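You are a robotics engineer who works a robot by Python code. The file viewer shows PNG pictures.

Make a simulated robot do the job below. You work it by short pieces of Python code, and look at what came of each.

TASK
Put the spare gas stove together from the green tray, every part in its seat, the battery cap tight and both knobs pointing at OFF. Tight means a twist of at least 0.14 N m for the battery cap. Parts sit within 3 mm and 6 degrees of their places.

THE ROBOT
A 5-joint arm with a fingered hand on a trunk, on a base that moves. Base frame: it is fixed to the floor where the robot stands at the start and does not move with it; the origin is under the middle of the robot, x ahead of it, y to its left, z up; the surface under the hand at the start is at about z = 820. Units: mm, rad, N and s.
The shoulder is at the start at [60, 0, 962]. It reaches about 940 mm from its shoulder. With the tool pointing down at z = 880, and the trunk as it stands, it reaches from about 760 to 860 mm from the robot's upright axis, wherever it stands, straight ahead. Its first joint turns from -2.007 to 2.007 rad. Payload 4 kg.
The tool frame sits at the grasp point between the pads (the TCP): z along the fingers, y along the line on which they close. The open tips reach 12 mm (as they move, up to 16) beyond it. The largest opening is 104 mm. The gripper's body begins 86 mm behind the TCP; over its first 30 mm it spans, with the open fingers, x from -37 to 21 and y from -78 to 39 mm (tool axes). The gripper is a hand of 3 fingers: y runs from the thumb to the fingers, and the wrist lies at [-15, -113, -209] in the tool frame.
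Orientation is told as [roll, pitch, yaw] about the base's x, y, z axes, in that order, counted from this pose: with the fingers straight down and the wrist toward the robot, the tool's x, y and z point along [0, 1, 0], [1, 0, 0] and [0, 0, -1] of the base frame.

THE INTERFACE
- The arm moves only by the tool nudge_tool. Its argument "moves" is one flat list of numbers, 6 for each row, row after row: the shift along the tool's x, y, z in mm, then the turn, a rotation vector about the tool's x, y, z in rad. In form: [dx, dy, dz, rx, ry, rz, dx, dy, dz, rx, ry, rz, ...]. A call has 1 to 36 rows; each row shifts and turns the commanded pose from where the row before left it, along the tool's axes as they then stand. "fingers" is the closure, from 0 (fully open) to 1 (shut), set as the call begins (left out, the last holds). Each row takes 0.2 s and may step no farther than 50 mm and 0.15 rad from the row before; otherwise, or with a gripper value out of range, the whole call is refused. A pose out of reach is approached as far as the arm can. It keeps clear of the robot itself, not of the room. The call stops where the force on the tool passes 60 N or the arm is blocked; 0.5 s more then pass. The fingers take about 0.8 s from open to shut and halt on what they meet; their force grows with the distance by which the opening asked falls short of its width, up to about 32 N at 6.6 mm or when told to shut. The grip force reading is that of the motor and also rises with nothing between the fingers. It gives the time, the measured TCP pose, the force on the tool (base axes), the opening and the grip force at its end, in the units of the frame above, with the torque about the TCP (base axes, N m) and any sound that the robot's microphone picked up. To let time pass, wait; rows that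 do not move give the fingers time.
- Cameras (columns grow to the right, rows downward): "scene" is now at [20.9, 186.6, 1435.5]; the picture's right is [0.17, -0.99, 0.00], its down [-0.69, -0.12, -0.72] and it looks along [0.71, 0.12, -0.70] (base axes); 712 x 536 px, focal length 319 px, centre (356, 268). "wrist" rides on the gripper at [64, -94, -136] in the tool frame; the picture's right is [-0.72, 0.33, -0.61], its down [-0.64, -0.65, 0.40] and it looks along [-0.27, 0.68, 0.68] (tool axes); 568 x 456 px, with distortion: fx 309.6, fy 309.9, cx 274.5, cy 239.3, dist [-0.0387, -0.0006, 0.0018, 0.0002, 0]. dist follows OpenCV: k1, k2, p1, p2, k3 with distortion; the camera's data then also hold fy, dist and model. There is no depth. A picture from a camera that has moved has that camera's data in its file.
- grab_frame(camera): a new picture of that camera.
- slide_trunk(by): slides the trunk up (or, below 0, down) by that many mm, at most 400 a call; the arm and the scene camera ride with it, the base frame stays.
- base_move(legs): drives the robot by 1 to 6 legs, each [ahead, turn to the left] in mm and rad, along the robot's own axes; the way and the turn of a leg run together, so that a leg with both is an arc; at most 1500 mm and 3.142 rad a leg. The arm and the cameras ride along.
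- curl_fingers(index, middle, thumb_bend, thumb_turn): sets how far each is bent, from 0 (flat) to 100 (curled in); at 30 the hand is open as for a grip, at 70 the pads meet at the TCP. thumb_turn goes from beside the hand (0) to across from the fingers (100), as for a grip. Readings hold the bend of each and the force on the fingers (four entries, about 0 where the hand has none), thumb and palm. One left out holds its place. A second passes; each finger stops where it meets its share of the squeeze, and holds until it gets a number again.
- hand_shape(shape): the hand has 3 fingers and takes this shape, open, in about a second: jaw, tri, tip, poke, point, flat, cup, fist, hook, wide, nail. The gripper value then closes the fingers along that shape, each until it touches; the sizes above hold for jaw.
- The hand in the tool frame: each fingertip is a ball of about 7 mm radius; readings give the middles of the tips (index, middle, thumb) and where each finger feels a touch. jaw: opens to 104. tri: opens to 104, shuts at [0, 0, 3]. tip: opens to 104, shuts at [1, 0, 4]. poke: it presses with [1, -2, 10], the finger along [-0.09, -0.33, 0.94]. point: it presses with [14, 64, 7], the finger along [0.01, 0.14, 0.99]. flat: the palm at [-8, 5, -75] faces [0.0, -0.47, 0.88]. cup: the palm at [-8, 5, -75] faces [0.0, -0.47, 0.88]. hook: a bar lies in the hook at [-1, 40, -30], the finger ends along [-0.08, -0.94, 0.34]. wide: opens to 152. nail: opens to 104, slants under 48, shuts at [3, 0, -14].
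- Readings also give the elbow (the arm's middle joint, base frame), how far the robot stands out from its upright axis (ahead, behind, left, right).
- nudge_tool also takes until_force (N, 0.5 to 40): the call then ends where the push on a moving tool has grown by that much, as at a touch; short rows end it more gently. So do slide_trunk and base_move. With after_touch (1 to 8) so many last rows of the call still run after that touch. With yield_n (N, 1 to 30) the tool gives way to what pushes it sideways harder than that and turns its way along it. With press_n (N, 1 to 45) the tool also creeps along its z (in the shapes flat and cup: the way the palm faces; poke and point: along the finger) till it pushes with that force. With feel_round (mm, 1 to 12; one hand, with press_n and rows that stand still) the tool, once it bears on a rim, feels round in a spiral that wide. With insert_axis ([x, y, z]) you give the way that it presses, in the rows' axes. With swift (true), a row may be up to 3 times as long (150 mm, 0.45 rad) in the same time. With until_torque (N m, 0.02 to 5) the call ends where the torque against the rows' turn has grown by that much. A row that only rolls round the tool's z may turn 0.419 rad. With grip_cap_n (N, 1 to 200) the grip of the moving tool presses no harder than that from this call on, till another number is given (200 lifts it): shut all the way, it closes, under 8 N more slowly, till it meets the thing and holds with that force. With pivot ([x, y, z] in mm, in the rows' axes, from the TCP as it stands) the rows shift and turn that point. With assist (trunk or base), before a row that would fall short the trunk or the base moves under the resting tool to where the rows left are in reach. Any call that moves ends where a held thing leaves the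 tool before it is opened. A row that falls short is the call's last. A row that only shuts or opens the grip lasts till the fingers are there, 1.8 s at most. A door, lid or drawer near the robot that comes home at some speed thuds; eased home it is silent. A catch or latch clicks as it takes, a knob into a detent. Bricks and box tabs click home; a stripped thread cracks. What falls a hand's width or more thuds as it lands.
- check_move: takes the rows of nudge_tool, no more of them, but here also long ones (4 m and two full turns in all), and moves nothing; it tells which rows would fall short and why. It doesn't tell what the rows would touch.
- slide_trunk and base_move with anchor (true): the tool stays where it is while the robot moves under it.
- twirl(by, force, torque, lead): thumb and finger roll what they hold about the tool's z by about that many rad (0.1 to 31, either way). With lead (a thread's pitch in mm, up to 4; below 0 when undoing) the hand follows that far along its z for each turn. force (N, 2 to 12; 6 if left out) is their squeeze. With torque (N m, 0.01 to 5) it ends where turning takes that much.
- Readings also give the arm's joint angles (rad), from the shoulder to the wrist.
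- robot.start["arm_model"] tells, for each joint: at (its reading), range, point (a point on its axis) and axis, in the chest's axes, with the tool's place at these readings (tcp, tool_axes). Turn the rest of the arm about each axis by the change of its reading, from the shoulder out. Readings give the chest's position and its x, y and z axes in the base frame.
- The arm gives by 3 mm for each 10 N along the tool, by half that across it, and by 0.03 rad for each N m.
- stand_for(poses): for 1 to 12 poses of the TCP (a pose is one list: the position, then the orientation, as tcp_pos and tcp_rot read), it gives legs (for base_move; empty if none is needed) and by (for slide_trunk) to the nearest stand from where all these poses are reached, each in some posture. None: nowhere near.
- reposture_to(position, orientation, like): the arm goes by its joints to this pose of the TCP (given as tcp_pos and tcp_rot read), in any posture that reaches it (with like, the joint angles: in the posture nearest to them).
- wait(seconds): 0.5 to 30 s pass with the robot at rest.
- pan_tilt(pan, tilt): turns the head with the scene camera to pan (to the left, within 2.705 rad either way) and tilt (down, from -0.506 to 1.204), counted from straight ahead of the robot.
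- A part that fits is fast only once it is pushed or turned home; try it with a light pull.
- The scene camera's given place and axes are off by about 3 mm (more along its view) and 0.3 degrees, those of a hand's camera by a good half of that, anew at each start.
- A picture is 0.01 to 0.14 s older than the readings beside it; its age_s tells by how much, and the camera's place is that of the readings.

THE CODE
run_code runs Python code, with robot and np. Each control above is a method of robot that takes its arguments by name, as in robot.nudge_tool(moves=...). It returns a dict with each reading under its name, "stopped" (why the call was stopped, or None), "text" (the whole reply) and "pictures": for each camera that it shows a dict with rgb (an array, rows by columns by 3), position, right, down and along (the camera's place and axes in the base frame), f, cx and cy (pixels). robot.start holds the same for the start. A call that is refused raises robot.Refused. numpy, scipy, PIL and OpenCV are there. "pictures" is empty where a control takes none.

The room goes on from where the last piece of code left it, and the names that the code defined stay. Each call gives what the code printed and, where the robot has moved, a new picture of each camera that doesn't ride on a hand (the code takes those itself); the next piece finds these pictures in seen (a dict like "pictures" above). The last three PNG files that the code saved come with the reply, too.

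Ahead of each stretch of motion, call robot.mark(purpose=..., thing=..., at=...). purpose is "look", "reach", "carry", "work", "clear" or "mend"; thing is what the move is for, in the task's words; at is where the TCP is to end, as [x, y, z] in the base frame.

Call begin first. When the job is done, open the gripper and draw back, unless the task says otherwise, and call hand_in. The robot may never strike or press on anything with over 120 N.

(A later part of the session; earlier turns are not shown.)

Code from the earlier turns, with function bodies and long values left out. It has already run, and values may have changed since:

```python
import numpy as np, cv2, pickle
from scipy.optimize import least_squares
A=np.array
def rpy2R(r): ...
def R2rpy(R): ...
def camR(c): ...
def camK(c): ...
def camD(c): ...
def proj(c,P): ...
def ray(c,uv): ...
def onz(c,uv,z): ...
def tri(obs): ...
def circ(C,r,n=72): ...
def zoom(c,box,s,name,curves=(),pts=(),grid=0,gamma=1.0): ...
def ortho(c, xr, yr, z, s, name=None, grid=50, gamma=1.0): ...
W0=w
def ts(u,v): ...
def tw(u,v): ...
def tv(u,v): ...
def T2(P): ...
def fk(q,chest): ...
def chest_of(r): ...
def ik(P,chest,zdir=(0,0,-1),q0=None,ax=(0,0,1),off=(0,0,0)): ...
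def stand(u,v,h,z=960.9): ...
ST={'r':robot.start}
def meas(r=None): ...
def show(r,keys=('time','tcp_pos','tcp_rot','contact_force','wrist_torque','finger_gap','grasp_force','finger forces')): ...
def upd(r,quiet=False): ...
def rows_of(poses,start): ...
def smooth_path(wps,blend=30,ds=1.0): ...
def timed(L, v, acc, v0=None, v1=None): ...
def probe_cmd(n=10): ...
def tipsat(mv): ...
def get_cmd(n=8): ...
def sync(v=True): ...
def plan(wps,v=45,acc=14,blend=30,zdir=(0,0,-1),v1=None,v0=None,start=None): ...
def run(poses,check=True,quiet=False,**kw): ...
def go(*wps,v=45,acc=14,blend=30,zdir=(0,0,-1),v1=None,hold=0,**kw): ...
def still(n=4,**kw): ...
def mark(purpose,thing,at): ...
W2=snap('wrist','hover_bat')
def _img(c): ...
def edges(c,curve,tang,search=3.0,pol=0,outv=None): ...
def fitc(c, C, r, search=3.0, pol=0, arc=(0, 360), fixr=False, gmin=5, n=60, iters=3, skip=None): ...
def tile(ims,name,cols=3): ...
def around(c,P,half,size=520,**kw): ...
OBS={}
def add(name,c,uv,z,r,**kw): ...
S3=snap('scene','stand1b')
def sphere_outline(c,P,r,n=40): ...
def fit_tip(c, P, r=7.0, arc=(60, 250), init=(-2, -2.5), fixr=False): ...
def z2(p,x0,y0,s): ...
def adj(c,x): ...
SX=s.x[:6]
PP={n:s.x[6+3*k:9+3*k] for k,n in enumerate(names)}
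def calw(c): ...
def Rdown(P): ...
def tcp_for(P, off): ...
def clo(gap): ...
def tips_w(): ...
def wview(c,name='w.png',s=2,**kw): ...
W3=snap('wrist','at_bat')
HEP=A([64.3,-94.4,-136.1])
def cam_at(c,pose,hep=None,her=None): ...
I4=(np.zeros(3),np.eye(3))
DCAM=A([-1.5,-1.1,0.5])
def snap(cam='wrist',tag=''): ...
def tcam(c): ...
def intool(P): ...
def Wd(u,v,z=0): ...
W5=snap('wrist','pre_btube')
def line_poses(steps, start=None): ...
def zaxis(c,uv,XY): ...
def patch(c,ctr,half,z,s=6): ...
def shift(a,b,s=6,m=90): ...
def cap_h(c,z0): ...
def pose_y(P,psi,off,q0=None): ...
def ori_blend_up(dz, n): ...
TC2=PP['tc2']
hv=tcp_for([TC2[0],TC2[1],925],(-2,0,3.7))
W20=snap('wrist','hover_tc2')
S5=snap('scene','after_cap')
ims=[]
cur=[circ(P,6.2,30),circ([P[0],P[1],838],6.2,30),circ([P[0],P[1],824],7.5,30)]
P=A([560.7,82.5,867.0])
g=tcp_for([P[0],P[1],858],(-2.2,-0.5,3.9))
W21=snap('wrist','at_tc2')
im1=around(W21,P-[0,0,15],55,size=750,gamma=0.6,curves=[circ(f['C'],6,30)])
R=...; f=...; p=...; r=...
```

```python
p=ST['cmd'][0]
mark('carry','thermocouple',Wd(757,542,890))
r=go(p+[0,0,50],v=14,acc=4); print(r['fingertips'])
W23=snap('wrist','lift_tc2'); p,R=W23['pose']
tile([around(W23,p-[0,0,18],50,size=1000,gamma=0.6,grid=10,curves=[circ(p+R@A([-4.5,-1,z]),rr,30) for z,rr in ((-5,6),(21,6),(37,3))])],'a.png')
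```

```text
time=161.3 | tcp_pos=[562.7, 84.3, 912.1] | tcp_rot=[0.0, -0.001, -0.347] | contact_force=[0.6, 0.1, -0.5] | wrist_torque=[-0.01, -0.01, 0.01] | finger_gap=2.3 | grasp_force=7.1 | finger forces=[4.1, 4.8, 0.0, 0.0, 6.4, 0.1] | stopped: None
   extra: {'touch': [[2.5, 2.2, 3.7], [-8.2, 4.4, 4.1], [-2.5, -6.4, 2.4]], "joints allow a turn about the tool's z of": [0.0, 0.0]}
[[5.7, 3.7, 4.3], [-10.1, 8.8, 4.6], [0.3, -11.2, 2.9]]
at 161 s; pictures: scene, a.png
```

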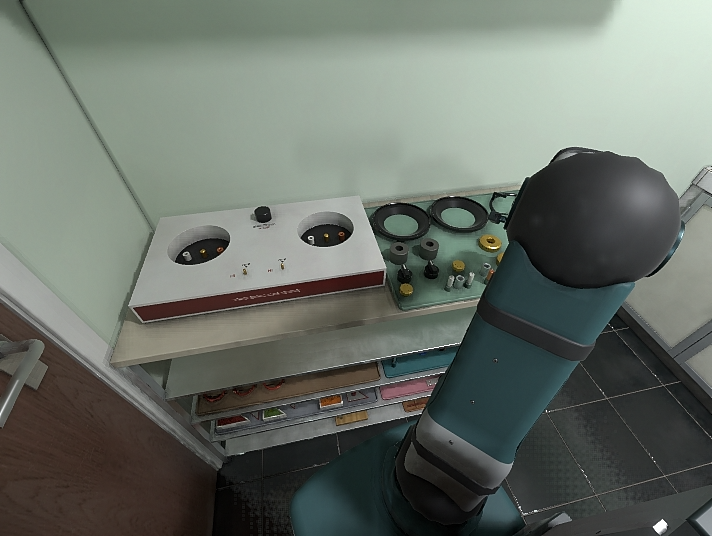

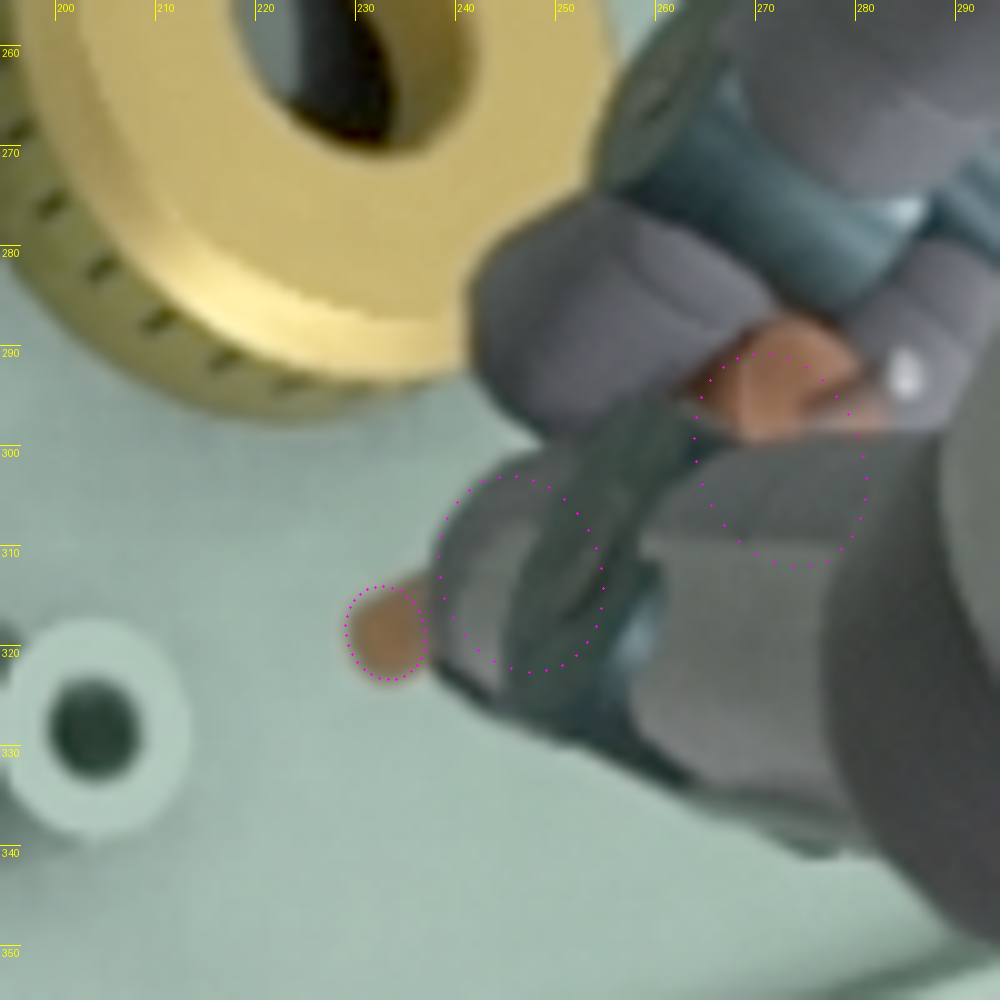

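```python
def hcam(c): return cam_at(c,I4,HEP+DCAM)
def grip_center(tips):
    t=A(tips)[:,:2]; M=2*(t[1:]-t[0]); b=(t[1:]**2).sum(1)-(t[0]**2).sum(); c=np.linalg.solve(M,b); return c,np.linalg.norm(t[0]-c)
f21=fitc(W21,P,6.0,search=2.5,arc=(75,285),fixr=True); u21=proj(W21,P-[0,0,15])[0].round()
pin21=(u21[0]-55+552/6.818-.5,u21[1]-55+305/6.818-.5); print('pin',zaxis(W21,pin21,f21['C']),f21['C'])
p,R=W23['pose']
fh=fitc(W23,onz(W23,(203.8,328.5),839),3.8,pol=1,search=2); fo=fitc(W23,fh['C'],8,pol=-1,search=2,arc=(90,270)); print('holder',fh['C'],fh['r'],fo['C'],fo['r'],zaxis(W23,fh['uv'],[560.7,82.4]))
ftip=fitc(W23,p+R@A([-4.5,-1,37]),3,search=1.5,arc=(-95,95),fixr=True); ftop=fitc(W23,p+R@A([-5,2,-4.7]),6,search=2,arc=(160,300),fixr=True); print(ftip['uv'],ftop['uv'],ftip['res'],ftop['res'])
def rod_pose(c,uv_top,uv_tip,L,gc,zg=3.8,ztop=None,extra=None):
    h=hcam(c)
    def f(x):
        top=x[:3]; d=A([x[3],x[4],1.]); d/=np.linalg.norm(d); g=top+d*(zg-top[2])/d[2]
        out=[(proj(h,top)[0]-uv_top)/0.5,(proj(h,top+L*d)[0]-uv_tip)/0.3,(g[:2]-gc)/0.7]
        if ztop is not None: out.append([(top[2]-ztop)/2.])
        if extra: out.append((proj(h,top+extra[1]*d)[0]-extra[0])/0.5)
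        return np.concatenate(out)
    s=least_squares(f,[-3,0,-5,0,0]); x=s.x; d=A([x[3],x[4],1.]); d/=np.linalg.norm(d); return x[:3],d,x[:3]+L*d,s.fun
gc,rr=grip_center(r['fingertips']); print(gc,rr)
for L in (40,42,44): print(L,rod_pose(W23,ftop['uv'],ftip['uv'],L,gc,ztop=-4.7))
```

```text
pin [560.861  81.88  875.12 ] [560.88   81.893 867.   ]
holder [560.523  82.707 839.   ] 3.718090512080257 [560.745  82.794 839.   ] 7.790262267509328 [560.729  82.421 838.356]
[233.324 319.24 ] [274.379 297.457] 0.08314274767573686 0.0732485738925788
[-4.545 -1.016] 11.278294550036572
40 (array([-3.897,  0.701, -6.358]), array([ 0.012, -0.095,  0.995]), array([-3.403, -3.104, 33.457]), array([ 0.094,  0.438,  0.023,  0.103,  1.105,  1.065, -0.829]))
42 (array([-3.707,  0.425, -6.714]), array([-0.009, -0.061,  0.998]), array([-4.087, -2.15 , 35.205]), array([ 0.064,  0.454,  0.018,  0.105,  1.061,  1.135, -1.007]))
44 (array([-3.53 ,  0.169, -7.043]), array([-0.028, -0.031,  0.999]), array([-4.757, -1.215, 36.918]), array([ 0.033,  0.47 ,  0.012,  0.107,  1.018,  1.205, -1.172]))
at 161 s; pictures: none, as the robot has not moved
```

```python
TIP=A([-4.1,-2.1,35.2])
S3c=adj(S3,SX)
def sshift(P,half=22,m=60):
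    a=patch(S3c,P,half+10,P[2],s=4); b=patch(S5,P,half+10,P[2],s=4); return shift(a,b,s=4,m=m)
src=[];dst=[]
for n in ['igL','jetL','tcL','igR','jetR','tcR','stemL','stemR']:
    d,sc=sshift(PP[n]); print(n,d,round(float(sc),2)); src.append(PP[n][:2]); dst.append(PP[n][:2]+d)
src=A(src);dst=A(dst); mid=src.mean(0)
def rig(x,P): c,s=np.cos(x[2]),np.sin(x[2]); return (P-mid)@A([[c,s],[-s,c]])+mid+x[:2]
s=least_squares(lambda x:(rig(x,src)-dst).ravel(),np.zeros(3),loss='soft_l1'); print(s.x,rig(s.x,A([581.3,746.6])))
ST_={n:np.r_[rig(s.x,PP[n][:2]),PP[n][2]] for n in ['igL','jetL','tcL','igR','jetR','tcR','stemL','stemR']}
print({n:(v.round(1),T2(v)) for n,v in ST_.items()})
p=ST['cmd'][0]
mark('carry','thermocouple',ST_['tcL']+[0,0,21])
r=go([p[0],p[1],975],Wd(650,375,975),v=45,acc=10,blend=45)
W24=snap('wrist','stems'); wview(W24,pts=list(ST_.values()))
tile([around(W24,ST_[n]-[0,0,8],40,size=800,grid=10) for n in ('stemL','stemR')],'a.png')
```

```text
igL [-6.   -5.25] 0.97
jetL [-7.   -5.25] 0.95
tcL [-7.   -5.25] 0.97
igR [-10.25  -7.  ] 0.95
jetR [-10.75  -7.25] 0.97
tcR [-10.75  -7.5 ] 0.94
stemL [-8.75 -4.5 ] 0.96
stemR [-9.5 -4.5] 0.89
[-8.748 -5.815 -0.014] [573.171 739.445]
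{'igL': (array([416.1, 889.1, 870.9]), array([757., 625.])), 'jetL': (array([435.8, 853.6, 871.1]), array([759., 585.])), 'tcL': (array([451.7, 813.9, 870.6]), array([757., 542.])), 'igR': (array([553.6, 602. , 868.1]), array([758., 307.])), 'jetR': (array([571.2, 563.4, 870.4]), array([757., 265.])), 'tcR': (array([591. , 526.3, 866.4]), array([759., 222.])), 'stemL': (array([367.9, 691.4, 909.9]), array([629., 467.])), 'stemR': (array([403.5, 615.5, 909.4]), array([628., 383.]))}
time=165.2 | tcp_pos=[428.3, 616.8, 976.0] | tcp_rot=[0.001, 0.0, 0.763] | contact_force=[0.2, 0.2, 0.1] | wrist_torque=[0.0, -0.01, -0.01] | finger_gap=1.0 | grasp_force=5.4 | finger forces=[1.7, 5.3, 0.0, 0.1, 5.0, 0.0] | stopped: None
   extra: {'touch': [[2.2, 2.2, 5.1], [-9.4, 5.1, 4.5], [-1.9, -4.4, 2.1]], "joints allow a turn about the tool's z of": [0.0, 0.0]}
at 165 s; pictures: scene, w.png, a.png
```

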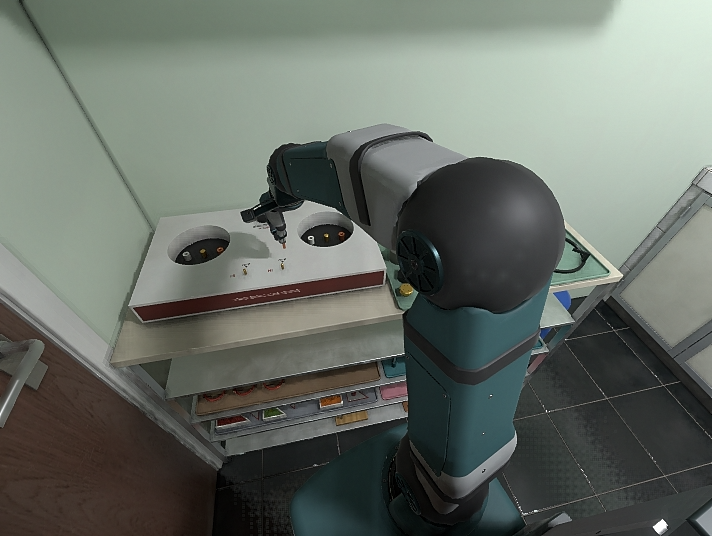

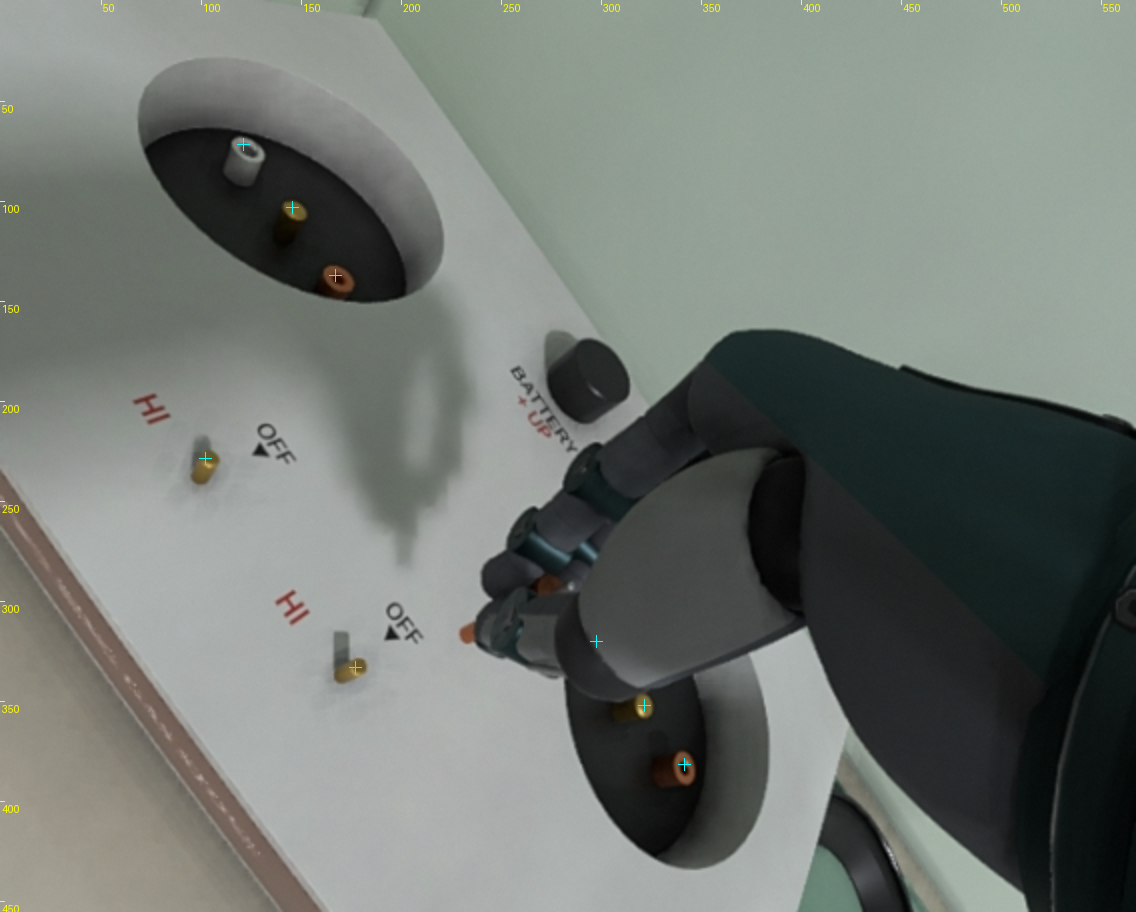

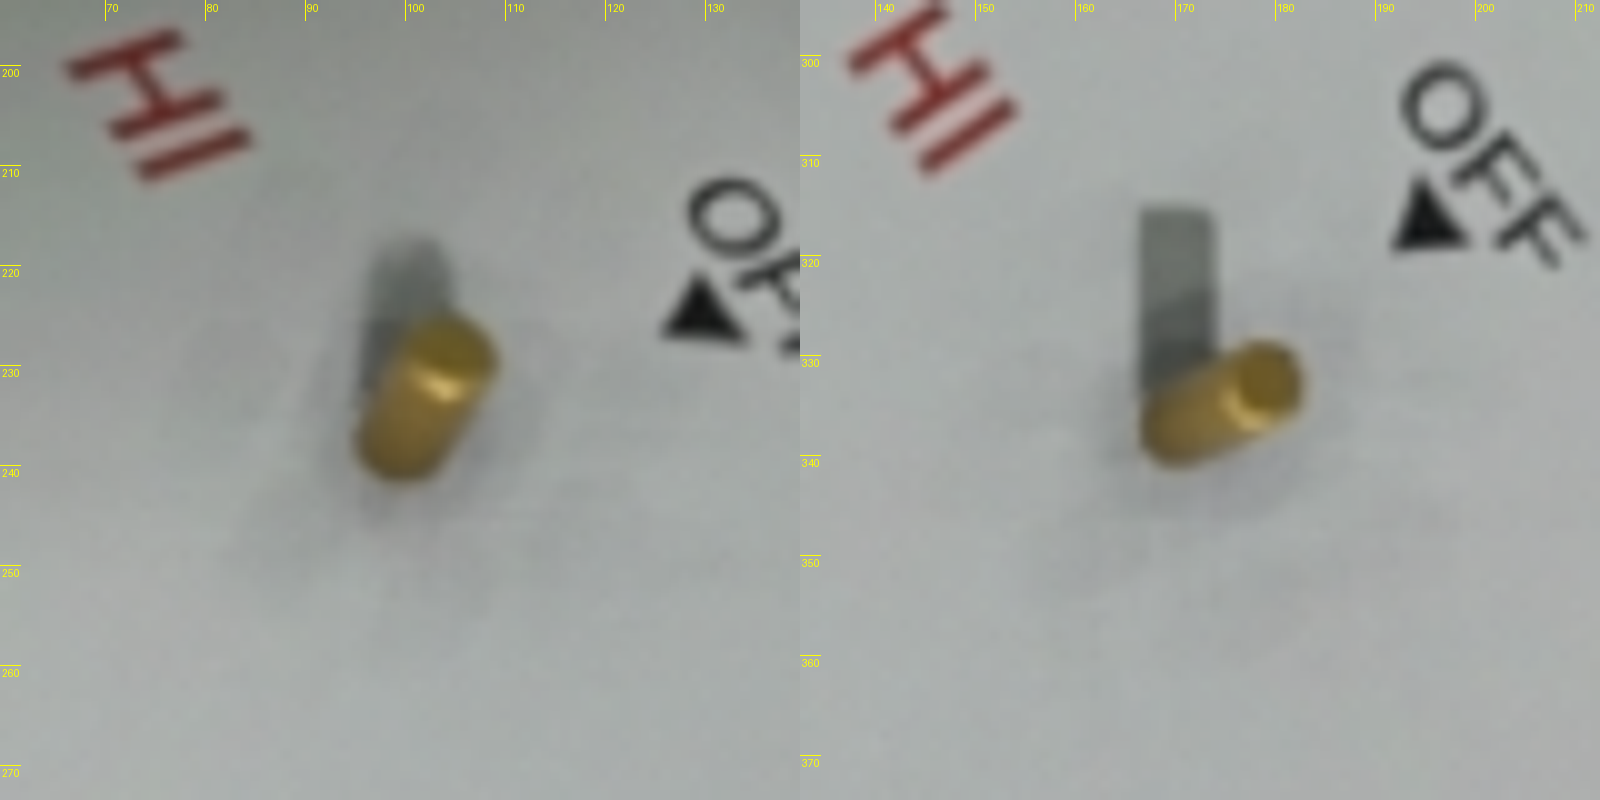

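```python
print(r['fingertips']); ims=[]
for n in ['igL','jetL','tcL','jetR','tcR','stemL','stemR']: OBS[n]=[]
add('tcL',W24,(168.5,139.5),869,7.7,pol=-1,search=2); add('igL',W24,(123.5,74.5),869,7.7,pol=-1,search=2,arc=(70,290)); add('jetL',W24,(147,105),869,5.8,pol=-1,search=2)
add('jetR',W24,(321.8,352.5),869,5.8,pol=-1,search=2); add('tcR',W24,(342,384),869,7.7,pol=-1,search=2)
add('stemL',W24,(104.6,228.8),908,3,search=1.5,arc=(80,280)); add('stemR',W24,(179.2,332.6),908,3,search=1.5,arc=(80,280))
OBS['igR']=[]; add('igR',W5,(179,440.5),868,7.7,pol=-1,search=2); OBS['igR']=[]
for n in ['igL','jetL','tcL','jetR','tcR','stemL','stemR']:
    print(n,tri(OBS[n]+[(S5,proj(S5,ST_[n])[0])]))
tile(ims,'a.png',cols=4)
p,R=W24['pose']; ftip=fitc(W24,p+R@TIP,3,search=2.5,arc=(-95,95),fixr=True); print(ftip['uv'],R.T@(ftip['C']-p))
```

```text
[[6.3, 3.1, 4.8], [-10.1, 8.8, 4.6], [1.3, -10.0, 3.1]]
tcL stems [454.14 813.32 869.  ] 8.14 0.06 60
igL stems [419.25 889.07 869.  ] 8.13 0.05 36
jetL stems [438.01 853.74 869.  ] 6.09 0.12 60
jetR stems [572.29 563.11 869.  ] 6.13 0.12 60
tcR stems [587.12 525.72 869.  ] 8.12 0.08 60
stemL stems [369.76 691.98 908.  ] 2.82 0.09 33
stemR stems [405.25 615.56 908.  ] 2.66 0.07 33
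igR pre_btube [564.04 608.48 868.  ] 8.11 0.06 55
igL (array([421.566, 895.465, 864.104]), [array([ 0.13, -0.27]), array([0.08, 0.1 ])])
jetL (array([439.828, 857.61 , 866.035]), [array([ 0.18, -0.45]), array([0.13, 0.15])])
tcL (array([457.521, 818.969, 863.692]), [array([ 0.12, -0.63]), array([0.21, 0.17])])
jetR (array([570.737, 563.318, 870.595]), [array([ 0.1 , -0.02]), array([-0.01,  0.04])])
tcR (array([588.071, 525.517, 868.554]), [array([ 0.26, -0.07]), array([-0.02,  0.11])])
stemL (array([369.763, 692.536, 907.633]), [array([-0.24, -0.52]), array([0.17, 0.02])])
stemR (array([404.708, 615.786, 908.454]), [array([-0.56, -0.29]), array([ 0.15, -0.1 ])])
[233.448 316.836] [-3.405 -0.731 35.199]
at 165 s; pictures: a.png
```

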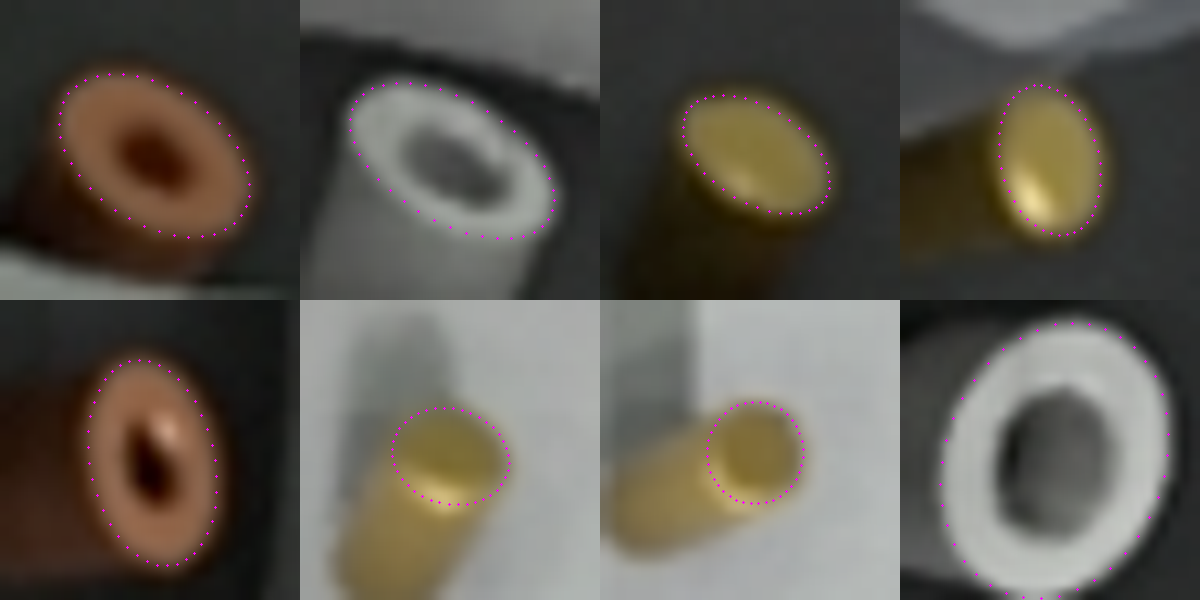

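```python
TIP=A([-3.6,-0.9,35.2]); H=onz(W24,OBS['tcL'][0][1],867.5); print(H)
g=tcp_for(H+[0,0,12],TIP)
r=go([g[0],g[1],968],g,v=35,acc=9,blend=40,v1=3); print(r['fingertips'])
W25=snap('wrist','over_tcL'); p,R=W25['pose']; print(W25['dread'])
wview(W25,gamma=0.7)
tile([around(W25,H+[0,0,18],45,size=900,gamma=0.6,grid=10,curves=[circ(H,8.1,40),circ(p+R@TIP,3,20)])],'a.png')
```

```text
[455.006 814.662 867.5  ]
time=167.8 | tcp_pos=[452.9, 817.3, 913.2] | tcp_rot=[0.002, 0.0, 0.949] | contact_force=[0.4, 0.3, -1.1] | wrist_torque=[-0.03, 0.0, 0.01] | finger_gap=1.9 | grasp_force=5.3 | finger forces=[1.4, 5.5, 0.0, 0.0, 5.3, 0.1] | stopped: None
   extra: {'touch': [[1.8, 0.1, 3.1], [-8.6, 5.2, 4.0], [-2.0, -5.1, 3.5]], "joints allow a turn about the tool's z of": [0.0, 0.0]}
[[5.4, 2.1, 3.9], [-10.1, 8.8, 4.6], [0.3, -9.8, 2.6]]
[1.428 0.155 1.028]
at 168 s; pictures: scene, w.png, a.png
```

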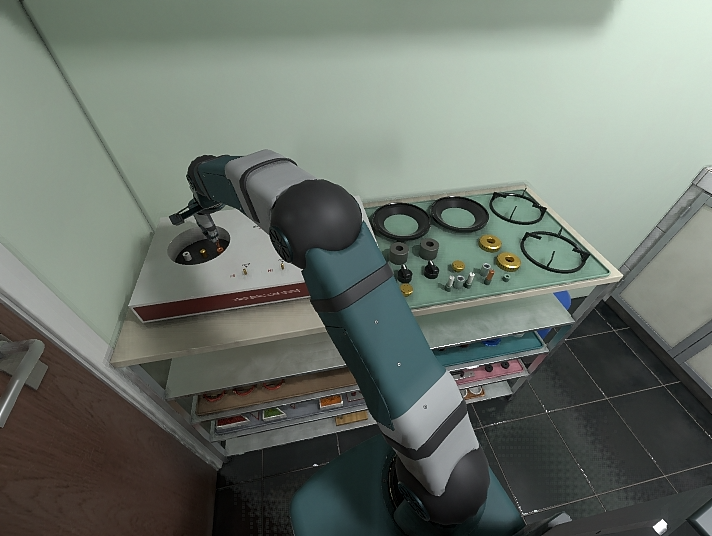

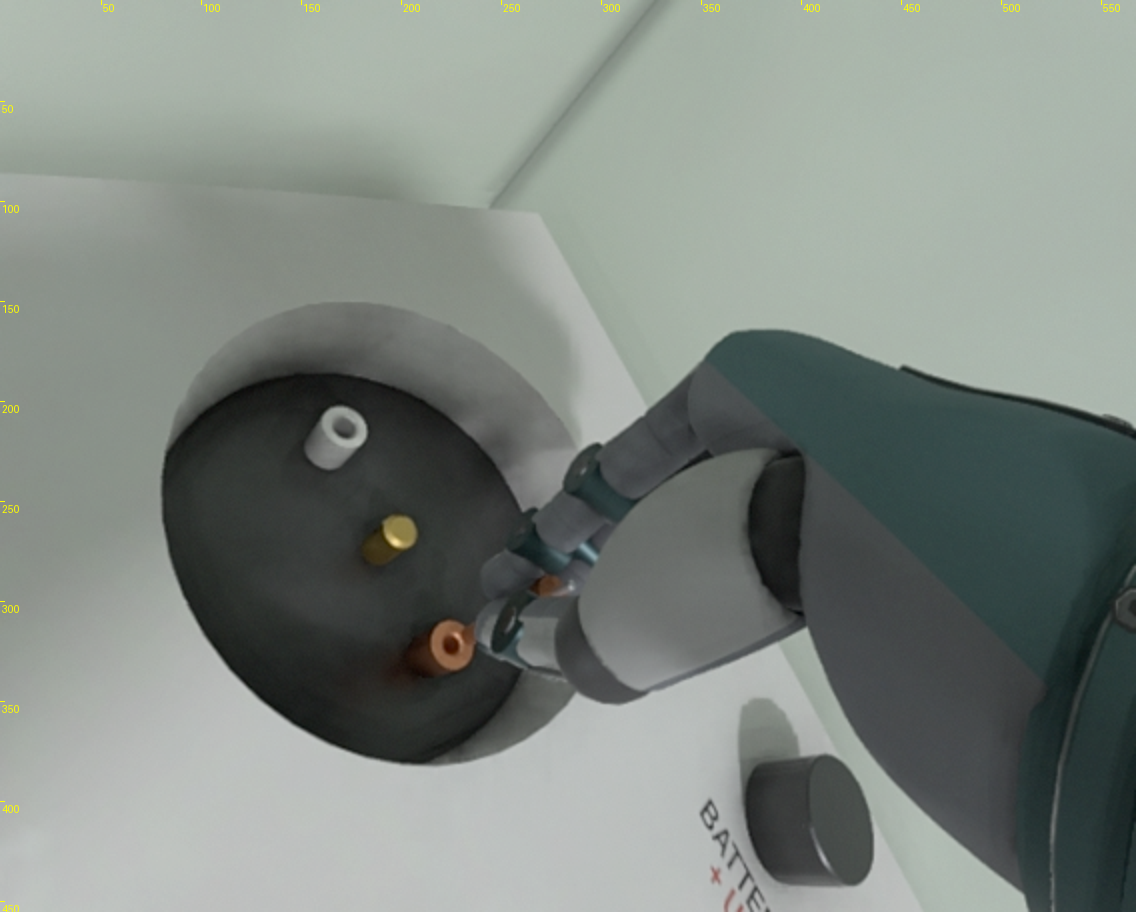

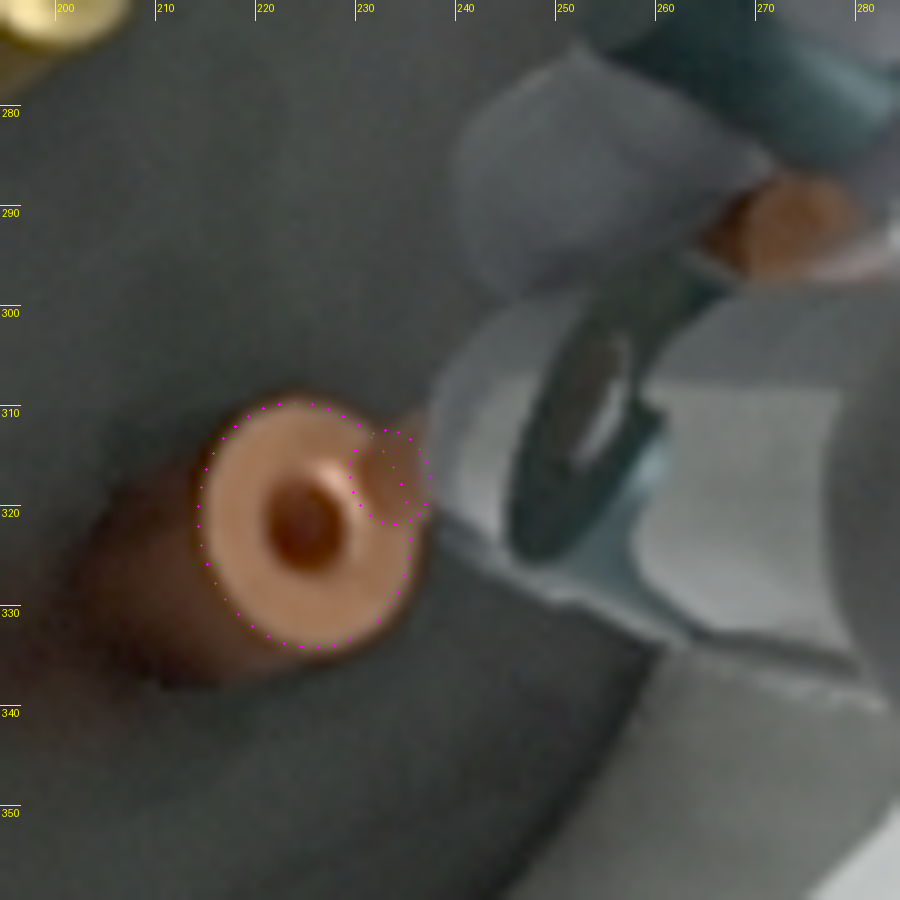

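```python
ims=[]
add('tcL',W25,tuple(proj(W25,H)[0]),867.5,8.1,pol=-1,search=1.5,arc=(-140,130))
add('jetL',W25,(200,265.5),867.5,6.1,pol=-1,search=2); add('igL',W25,(172,213.5),867.5,8.1,pol=-1,search=2,arc=(70,290))
for n in ('tcL','jetL','igL'): ST_[n]=tri(OBS[n])[0]; print(n,tri(OBS[n]))
ftip=fitc(W25,p+R@TIP,3,search=1.5,arc=(-70,70),fixr=True); print(ftip['uv'],R.T@(ftip['C']-p))
fw=fitc(W25,[ST_['jetL'][0],ST_['jetL'][1],893],75,search=8,arc=(-100,20),pol=1); print(fw['C'],fw['r'],zaxis(W25,fw['uv'],ST_['jetL']))
def los(c,off):
    p,R=c['pose']; d=p+R@A(off)-c['position']; return d/-d[2]
def insert_plan(c,off,Hc,depth,s=1.2,lead=4,slow=1.2,fast=3.0):
    # tool point off (seen in picture c) goes to the seat Hc, entering along the line of sight
    p,R=c['pose']; d=Hc-(p+R@A(off)); G=ST['cmd'][0]+d; l=los(c,off)
    return G,line_poses([(G-lead*l*[0.6,0.6,1],3.5),(G+s*l,slow),(G+[0,0,-s-2],slow),(G+[0,0,-depth+4],fast),(G+[0,0,-depth-3],slow)])
Hc=onz(W25,OBS['tcL'][-1][1],ST_['tcL'][2])
G,ps=insert_plan(W25,TIP,Hc,15); print(G,len(ps))
```

```text
tcL over_tcL [455.49 814.66 867.5 ] 8.07 0.07 45
jetL over_tcL [439.08 853.63 867.5 ] 6.1 0.08 59
igL over_tcL [420.29 890.64 867.5 ] 8.11 0.07 36
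tcL (array([455.135, 814.593, 867.692]), [array([ 0.2 , -0.04]), array([-0.31,  0.05])])
jetL (array([437.494, 852.421, 870.301]), [array([ 0.13, -0.01]), array([-0.2 ,  0.02])])
igL (array([419.841, 890.23 , 868.101]), [array([0.19, 0.01]), array([-0.28, -0.01])])
[234.088 317.329] [-3.952 -0.734 35.2  ]
[439.024 853.191 893.   ] 75.41684249884078 [437.73  852.133 895.175]
[453.442 817.05  903.307] 19
at 168 s; pictures: none, as the robot has not moved
```

```python
r=run(ps,until_force=3); print(r['fingertips'],'depth',G[2]-ST['cmd'][0][2])
W26=snap('wrist','in_tcL')
tile([around(W26,H+[0,0,12],45,size=900,gamma=0.6,grid=10,curves=[circ(Hc,8.1,40)])],'a.png')
```

```text
time=172.3 | tcp_pos=[451.9, 817.1, 887.1] | tcp_rot=[0.0, 0.001, 0.949] | contact_force=[-3.1, 0.7, 0.6] | wrist_torque=[0.02, -0.01, 0.01] | finger_gap=2.2 | grasp_force=6.2 | finger forces=[4.5, 5.9, 0.0, 0.0, 6.9, 0.0] | stopped: stopped in row 19: the force on the tool changed by as much as was asked; the commanded pose now lies on the row's line, as far along as the tool got
   extra: {'touch': [[1.6, 1.4, 4.5], [-8.1, 5.7, 2.9], [-1.9, -5.9, 3.1]], "joints allow a turn about the tool's z of": [0.0, 0.0], 'heard': 'snap', 'stopped in row 19': "the force on the tool changed by as much as was asked; the commanded pose now lies on the row's line, as far along as the tool got"}
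   aim [453.42 816.97 887.41] [-0.     0.     0.948]  meas-aim [-1.52  0.13 -0.31]  aim-tracked [-0.02 -0.08  2.11]
[[5.4, 2.1, 3.9], [-10.1, 8.8, 4.6], [0.1, -11.1, 1.7]] depth 15.893360353501748
at 172 s; pictures: scene, a.png
```

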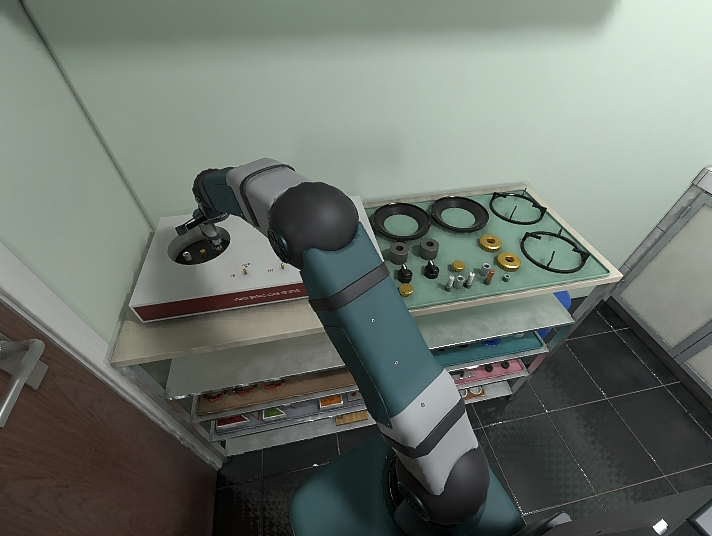

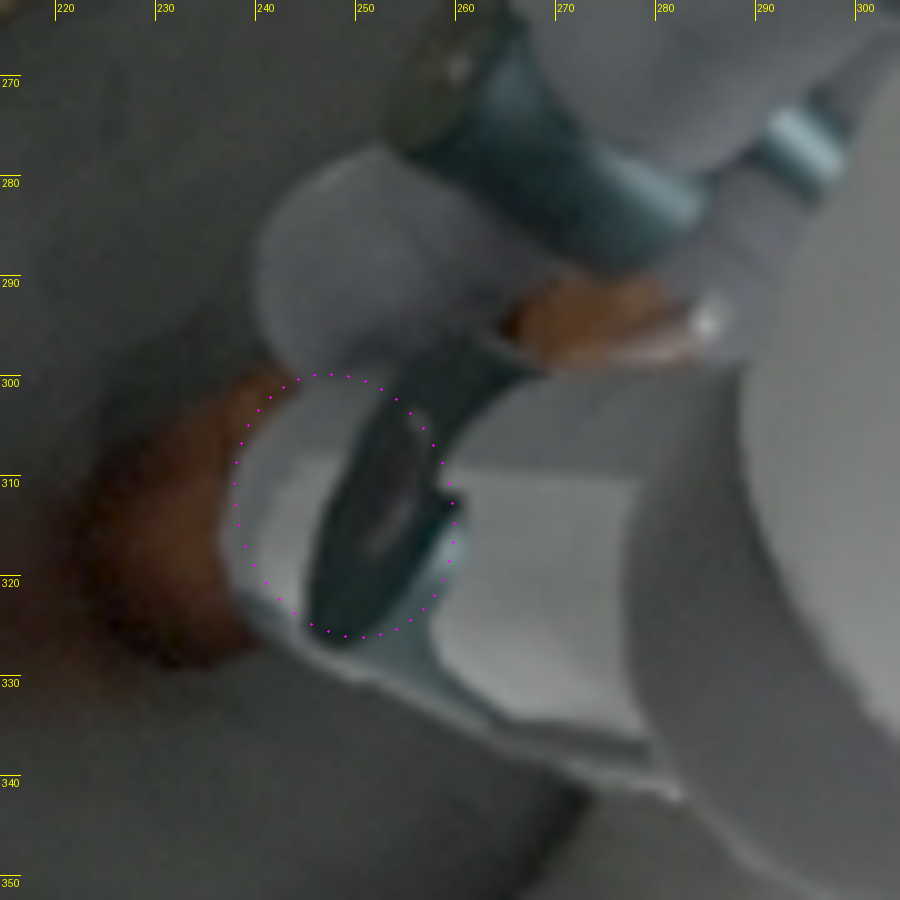

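```python
p=ST['cmd'][0]
mark('clear','thermocouple',p+[0,0,55])
r=run([ST['cmd']]*2+plan([p+[0,0,55]],v=25,acc=10),fingers=clo(29))
W27=snap('wrist','after_tcL'); print(W27['dread'])
ft=fitc(W27,[Hc[0],Hc[1],894],6,search=2.5,arc=(75,285),fixr=True); print(ft['C'],zaxis(W27,ft['uv'],Hc))
ims=[]
add('jetL',W27,tuple(proj(W27,ST_['jetL'])[0]),870,6.1,pol=-1,search=2); add('igL',W27,tuple(proj(W27,ST_['igL'])[0]),868,8.1,pol=-1,search=2,arc=(70,290))
for n in ('jetL','igL'): ST_[n]=tri(OBS[n])[0]; print(n,tri(OBS[n]))
tile([around(W27,Hc+[0,0,12],45,size=900,gamma=0.6,grid=10,curves=[circ(Hc,8.1,40),circ(ft['C'],6,30)])],'a.png')
```

```text
time=174.7 | tcp_pos=[452.9, 817.3, 943.5] | tcp_rot=[0.0, 0.0, 0.949] | contact_force=[0.2, -0.2, -0.7] | wrist_torque=[0.0, 0.01, 0.0] | finger_gap=29.6 | grasp_force=0.0 | finger forces=[0.0, 0.2, 0.0, 0.0, 0.0, 0.0] | stopped: None
   extra: {"joints allow a turn about the tool's z of": [0.0, 0.0]}
[ 0.819 -0.618 -0.004]
[455.602 814.621 894.   ] [455.402 814.55  894.336]
jetL after_tcL [437.78 852.23 870.  ] 5.9 0.12 60
igL after_tcL [420.27 890.13 868.  ] 8.16 0.05 36
jetL (array([437.418, 852.166, 870.563]), [array([ 0.18, -0.02]), array([-0.11,  0.23]), array([-0.16, -0.19])])
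igL (array([419.909, 890.061, 868.26 ]), [array([0.32, 0.03]), array([-0.09,  0.11]), array([-0.35, -0.14])])
at 175 s; pictures: scene, a.png
```

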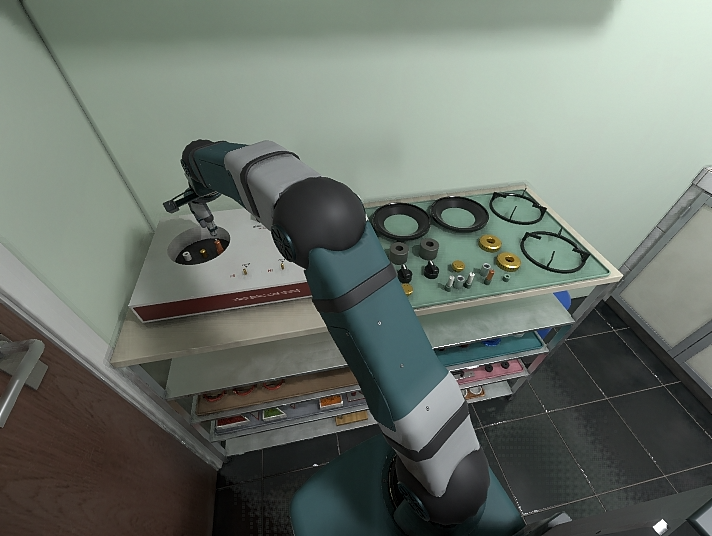

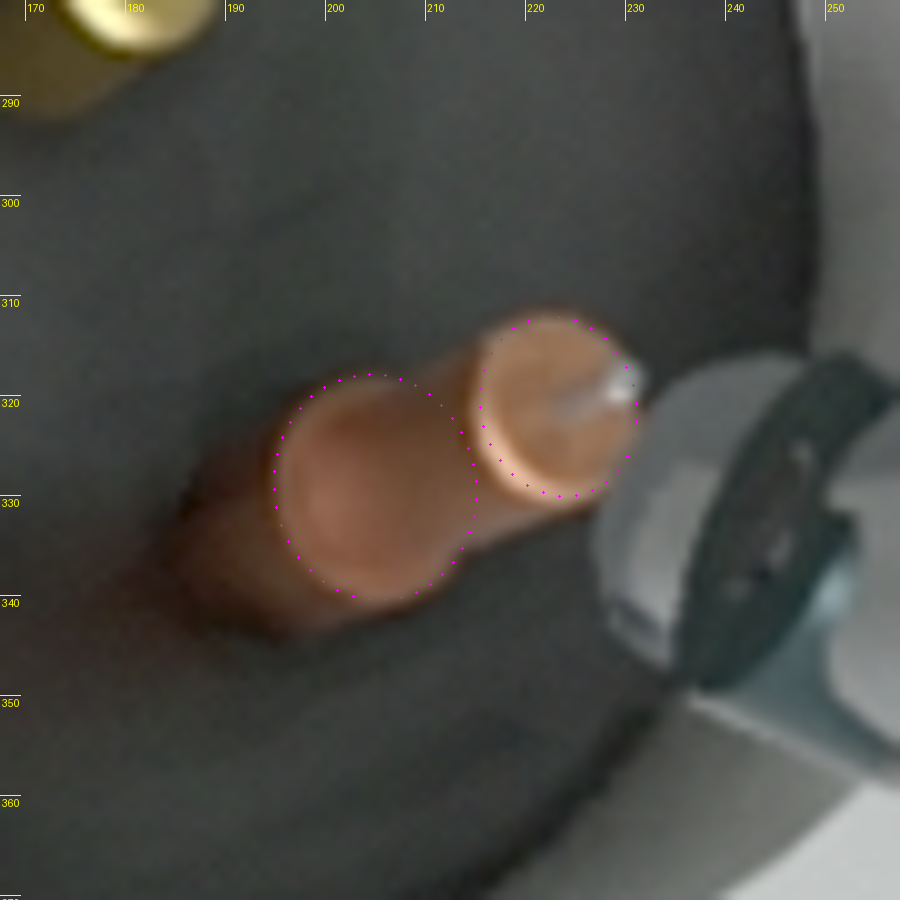

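```python
def reach(name,P,zg,off,gap=None,ztravel=955,drop=55):
    g=tcp_for([P[0],P[1],zg],off); p=ST['cmd'][0]
    mark('reach',name,g); wps=[]
    if p[2]<ztravel-15: wps.append([p[0],p[1],ztravel])
    wps+=[[g[0],g[1],max(ztravel,g[2]+drop)],g]
    kw={} if gap is None else dict(fingers=clo(gap))
    return go(*wps,v=48,acc=11,blend=40,v1=2.5,**kw)
P=PP['tube2'].copy(); P[2]=853.8
r=reach('mixing tube',P,847.5,(-1.0,-0.5,3.8)); print(r['fingertips'])
W28=snap('wrist','at_tube2'); p,R=W28['pose']; print(W28['dread'])
f=fitc(W28,P,10,search=2.5,pol=-1,arc=(-170,90)); o=R.T@(f['C']-p); print(f['C'],f['r'],o,f['res'])
ims=[around(W28,P-[0,0,10],60,size=750,gamma=0.7,curves=[circ(f['C'],10,30)])]
if np.linalg.norm(o[:2]-[-1,-0.5])<1.8:
    r=still(4,fingers=1.0,grip_cap_n=8); print(r['fingertips'],grip_center(r['fingertips']))
    W29=snap('wrist','grip_tube2'); p,R=W29['pose']
    f=fitc(W29,f['C'],10,search=2.5,pol=-1,arc=(140,300),fixr=True); print(f['C'],R.T@(f['C']-p),f['res'])
    ims.append(around(W29,P-[0,0,10],60,size=750,gamma=0.7,curves=[circ(f['C'],10,30),circ(f['C']-[0,0,30],10,30)]))
tile(ims,'a.png'); wview(W28)
```

```text
time=179.1 | tcp_pos=[568.8, 137.4, 850.9] | tcp_rot=[-0.001, 0.0, -0.244] | contact_force=[0.0, -0.5, -0.5] | wrist_torque=[-0.01, -0.03, -0.03] | finger_gap=29.5 | grasp_force=0.0 | finger forces=[0.0, 0.1, 0.1, 0.1, 0.0, 0.0] | stopped: None
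   extra: {"joints allow a turn about the tool's z of": [0.0, 0.0]}
[[5.6, 21.1, 3.9], [-10.8, 21.4, 4.1], [0.1, -22.0, 2.6]]
[ 0.158 -0.727 -1.407]
[570.784 135.72  853.8  ] 10.159541556299004 [-1.924  1.194 -1.937] 0.10602162375099872
at 179 s; pictures: scene, a.png, w.png
```

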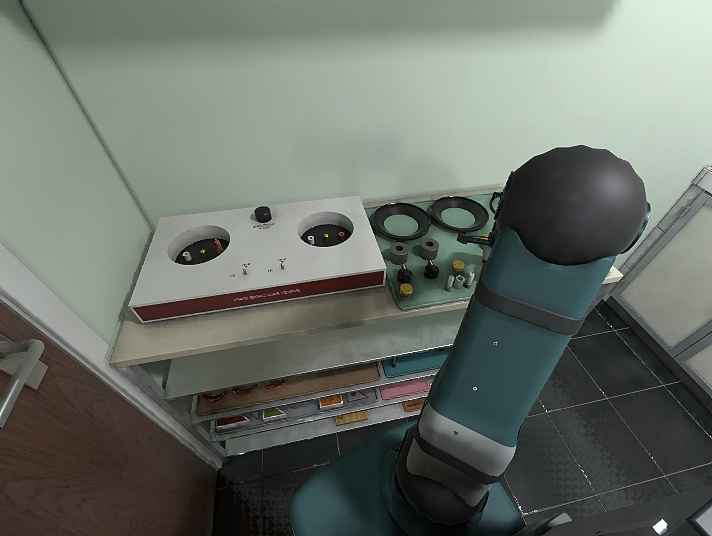

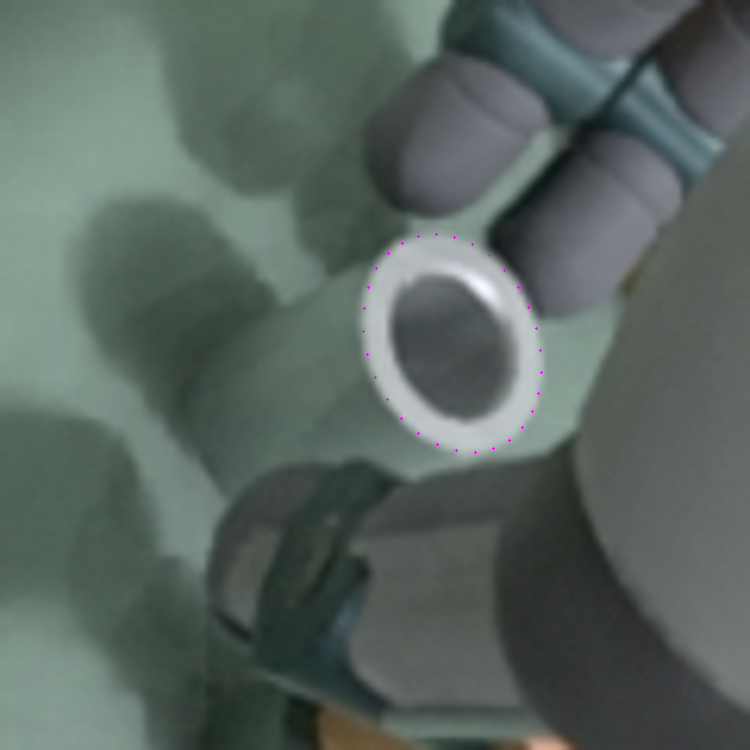

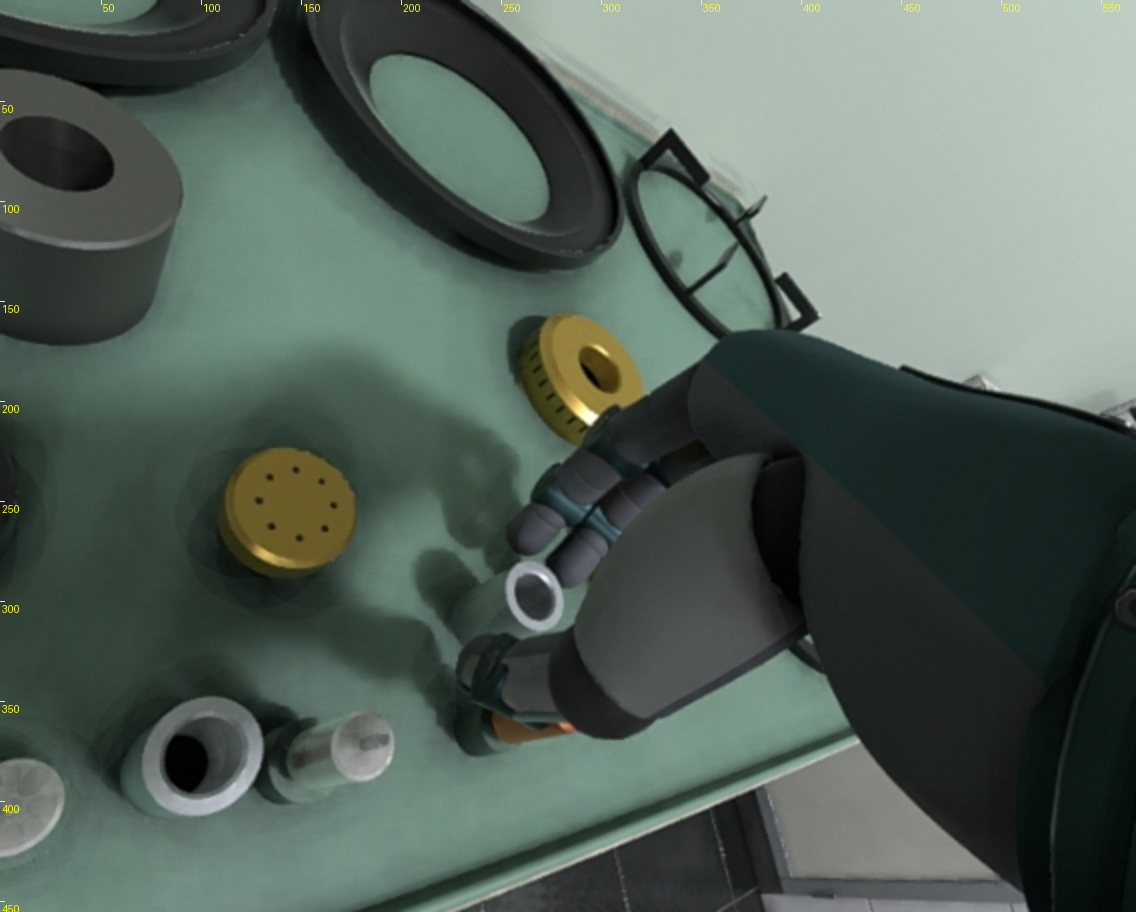

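```python
r=still(4,fingers=1.0,grip_cap_n=8); gc,rr=grip_center(r['fingertips']); print(r['fingertips'],gc,rr)
W29=snap('wrist','grip_tube2'); p,R=W29['pose']
f=fitc(W29,f['C'],10,search=2.5,pol=-1,arc=(140,300),fixr=True); o=R.T@(f['C']-p); print(f['C'],o,f['res'])
ims=[around(W29,P-[0,0,10],60,size=750,gamma=0.7,curves=[circ(f['C'],10,30),circ(f['C']-[0,0,30],10,30)])]
assert r['grasp_force']>3 and r['finger_gap']>6
def carry(name,Hc,off,above,ztravel=972,vlift=None):
    g=tcp_for(A(Hc)+[0,0,above],off); p=ST['cmd'][0]
    mark('carry',name,g-[0,0,above+12])
    return go([p[0],p[1],ztravel],[g[0],g[1],max(ztravel,g[2]+25)],g,v=45,acc=9,blend=40,v1=2.5)
BOT=A([o[0],o[1],o[2]+30]); J=ST_['jetL']
r=carry('mixing tube',J,BOT,12); print(r['fingertips'],grip_center(r['fingertips']))
W30=snap('wrist','over_jetL'); p,R=W30['pose']; print(W30['dread'])
ims.append(around(W30,J+[0,0,22],60,size=750,gamma=0.7,curves=[circ(p+R@o,10,30),circ(p+R@BOT,10,30),circ(J,6,20)]))
tile(ims,'a.png')
```

```text
time=181.2 | tcp_pos=[568.7, 137.6, 850.9] | tcp_rot=[-0.001, 0.0, -0.244] | contact_force=[-0.2, 0.5, 0.2] | wrist_torque=[-0.01, 0.01, 0.01] | finger_gap=14.2 | grasp_force=7.1 | finger forces=[4.0, 2.0, 0.1, 0.0, 5.7, 0.0] | stopped: None
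   extra: {'mean force': [-0.03, -0.27, 0.22], 'touch': [[4.0, 7.9, 4.0], [-7.6, 7.1, 3.2], [-0.1, -10.5, 3.0]], "joints allow a turn about the tool's z of": [0.0, 0.0]}
[[6.1, 12.6, 4.3], [-10.6, 12.1, 2.7], [0.5, -15.5, 3.6]] [-1.868 -0.42 ] 15.264593419242706
[571.051 134.841 853.8  ] [-2.79   1.753 -1.924] 0.07920311961214527
time=186.5 | tcp_pos=[433.9, 852.3, 911.5] | tcp_rot=[0.001, 0.003, 0.998] | contact_force=[1.0, 0.3, -0.2] | wrist_torque=[0.04, 0.02, -0.02] | finger_gap=12.7 | grasp_force=7.8 | finger forces=[5.1, 4.1, 0.0, 0.1, 7.0, 0.0] | stopped: None
   extra: {'touch': [[4.0, 7.7, 4.2], [-7.9, 8.1, 3.4], [-0.4, -9.2, 3.0]], "joints allow a turn about the tool's z of": [0.0, 0.0]}
[[6.1, 12.6, 4.3], [-10.6, 12.3, 3.5], [0.0, -15.2, 1.7]] (array([-2.023, -0.187]), np.float64(15.148822044751284))
[ 0.68  -0.547 -0.184]
at 186 s; pictures: scene, a.png
```

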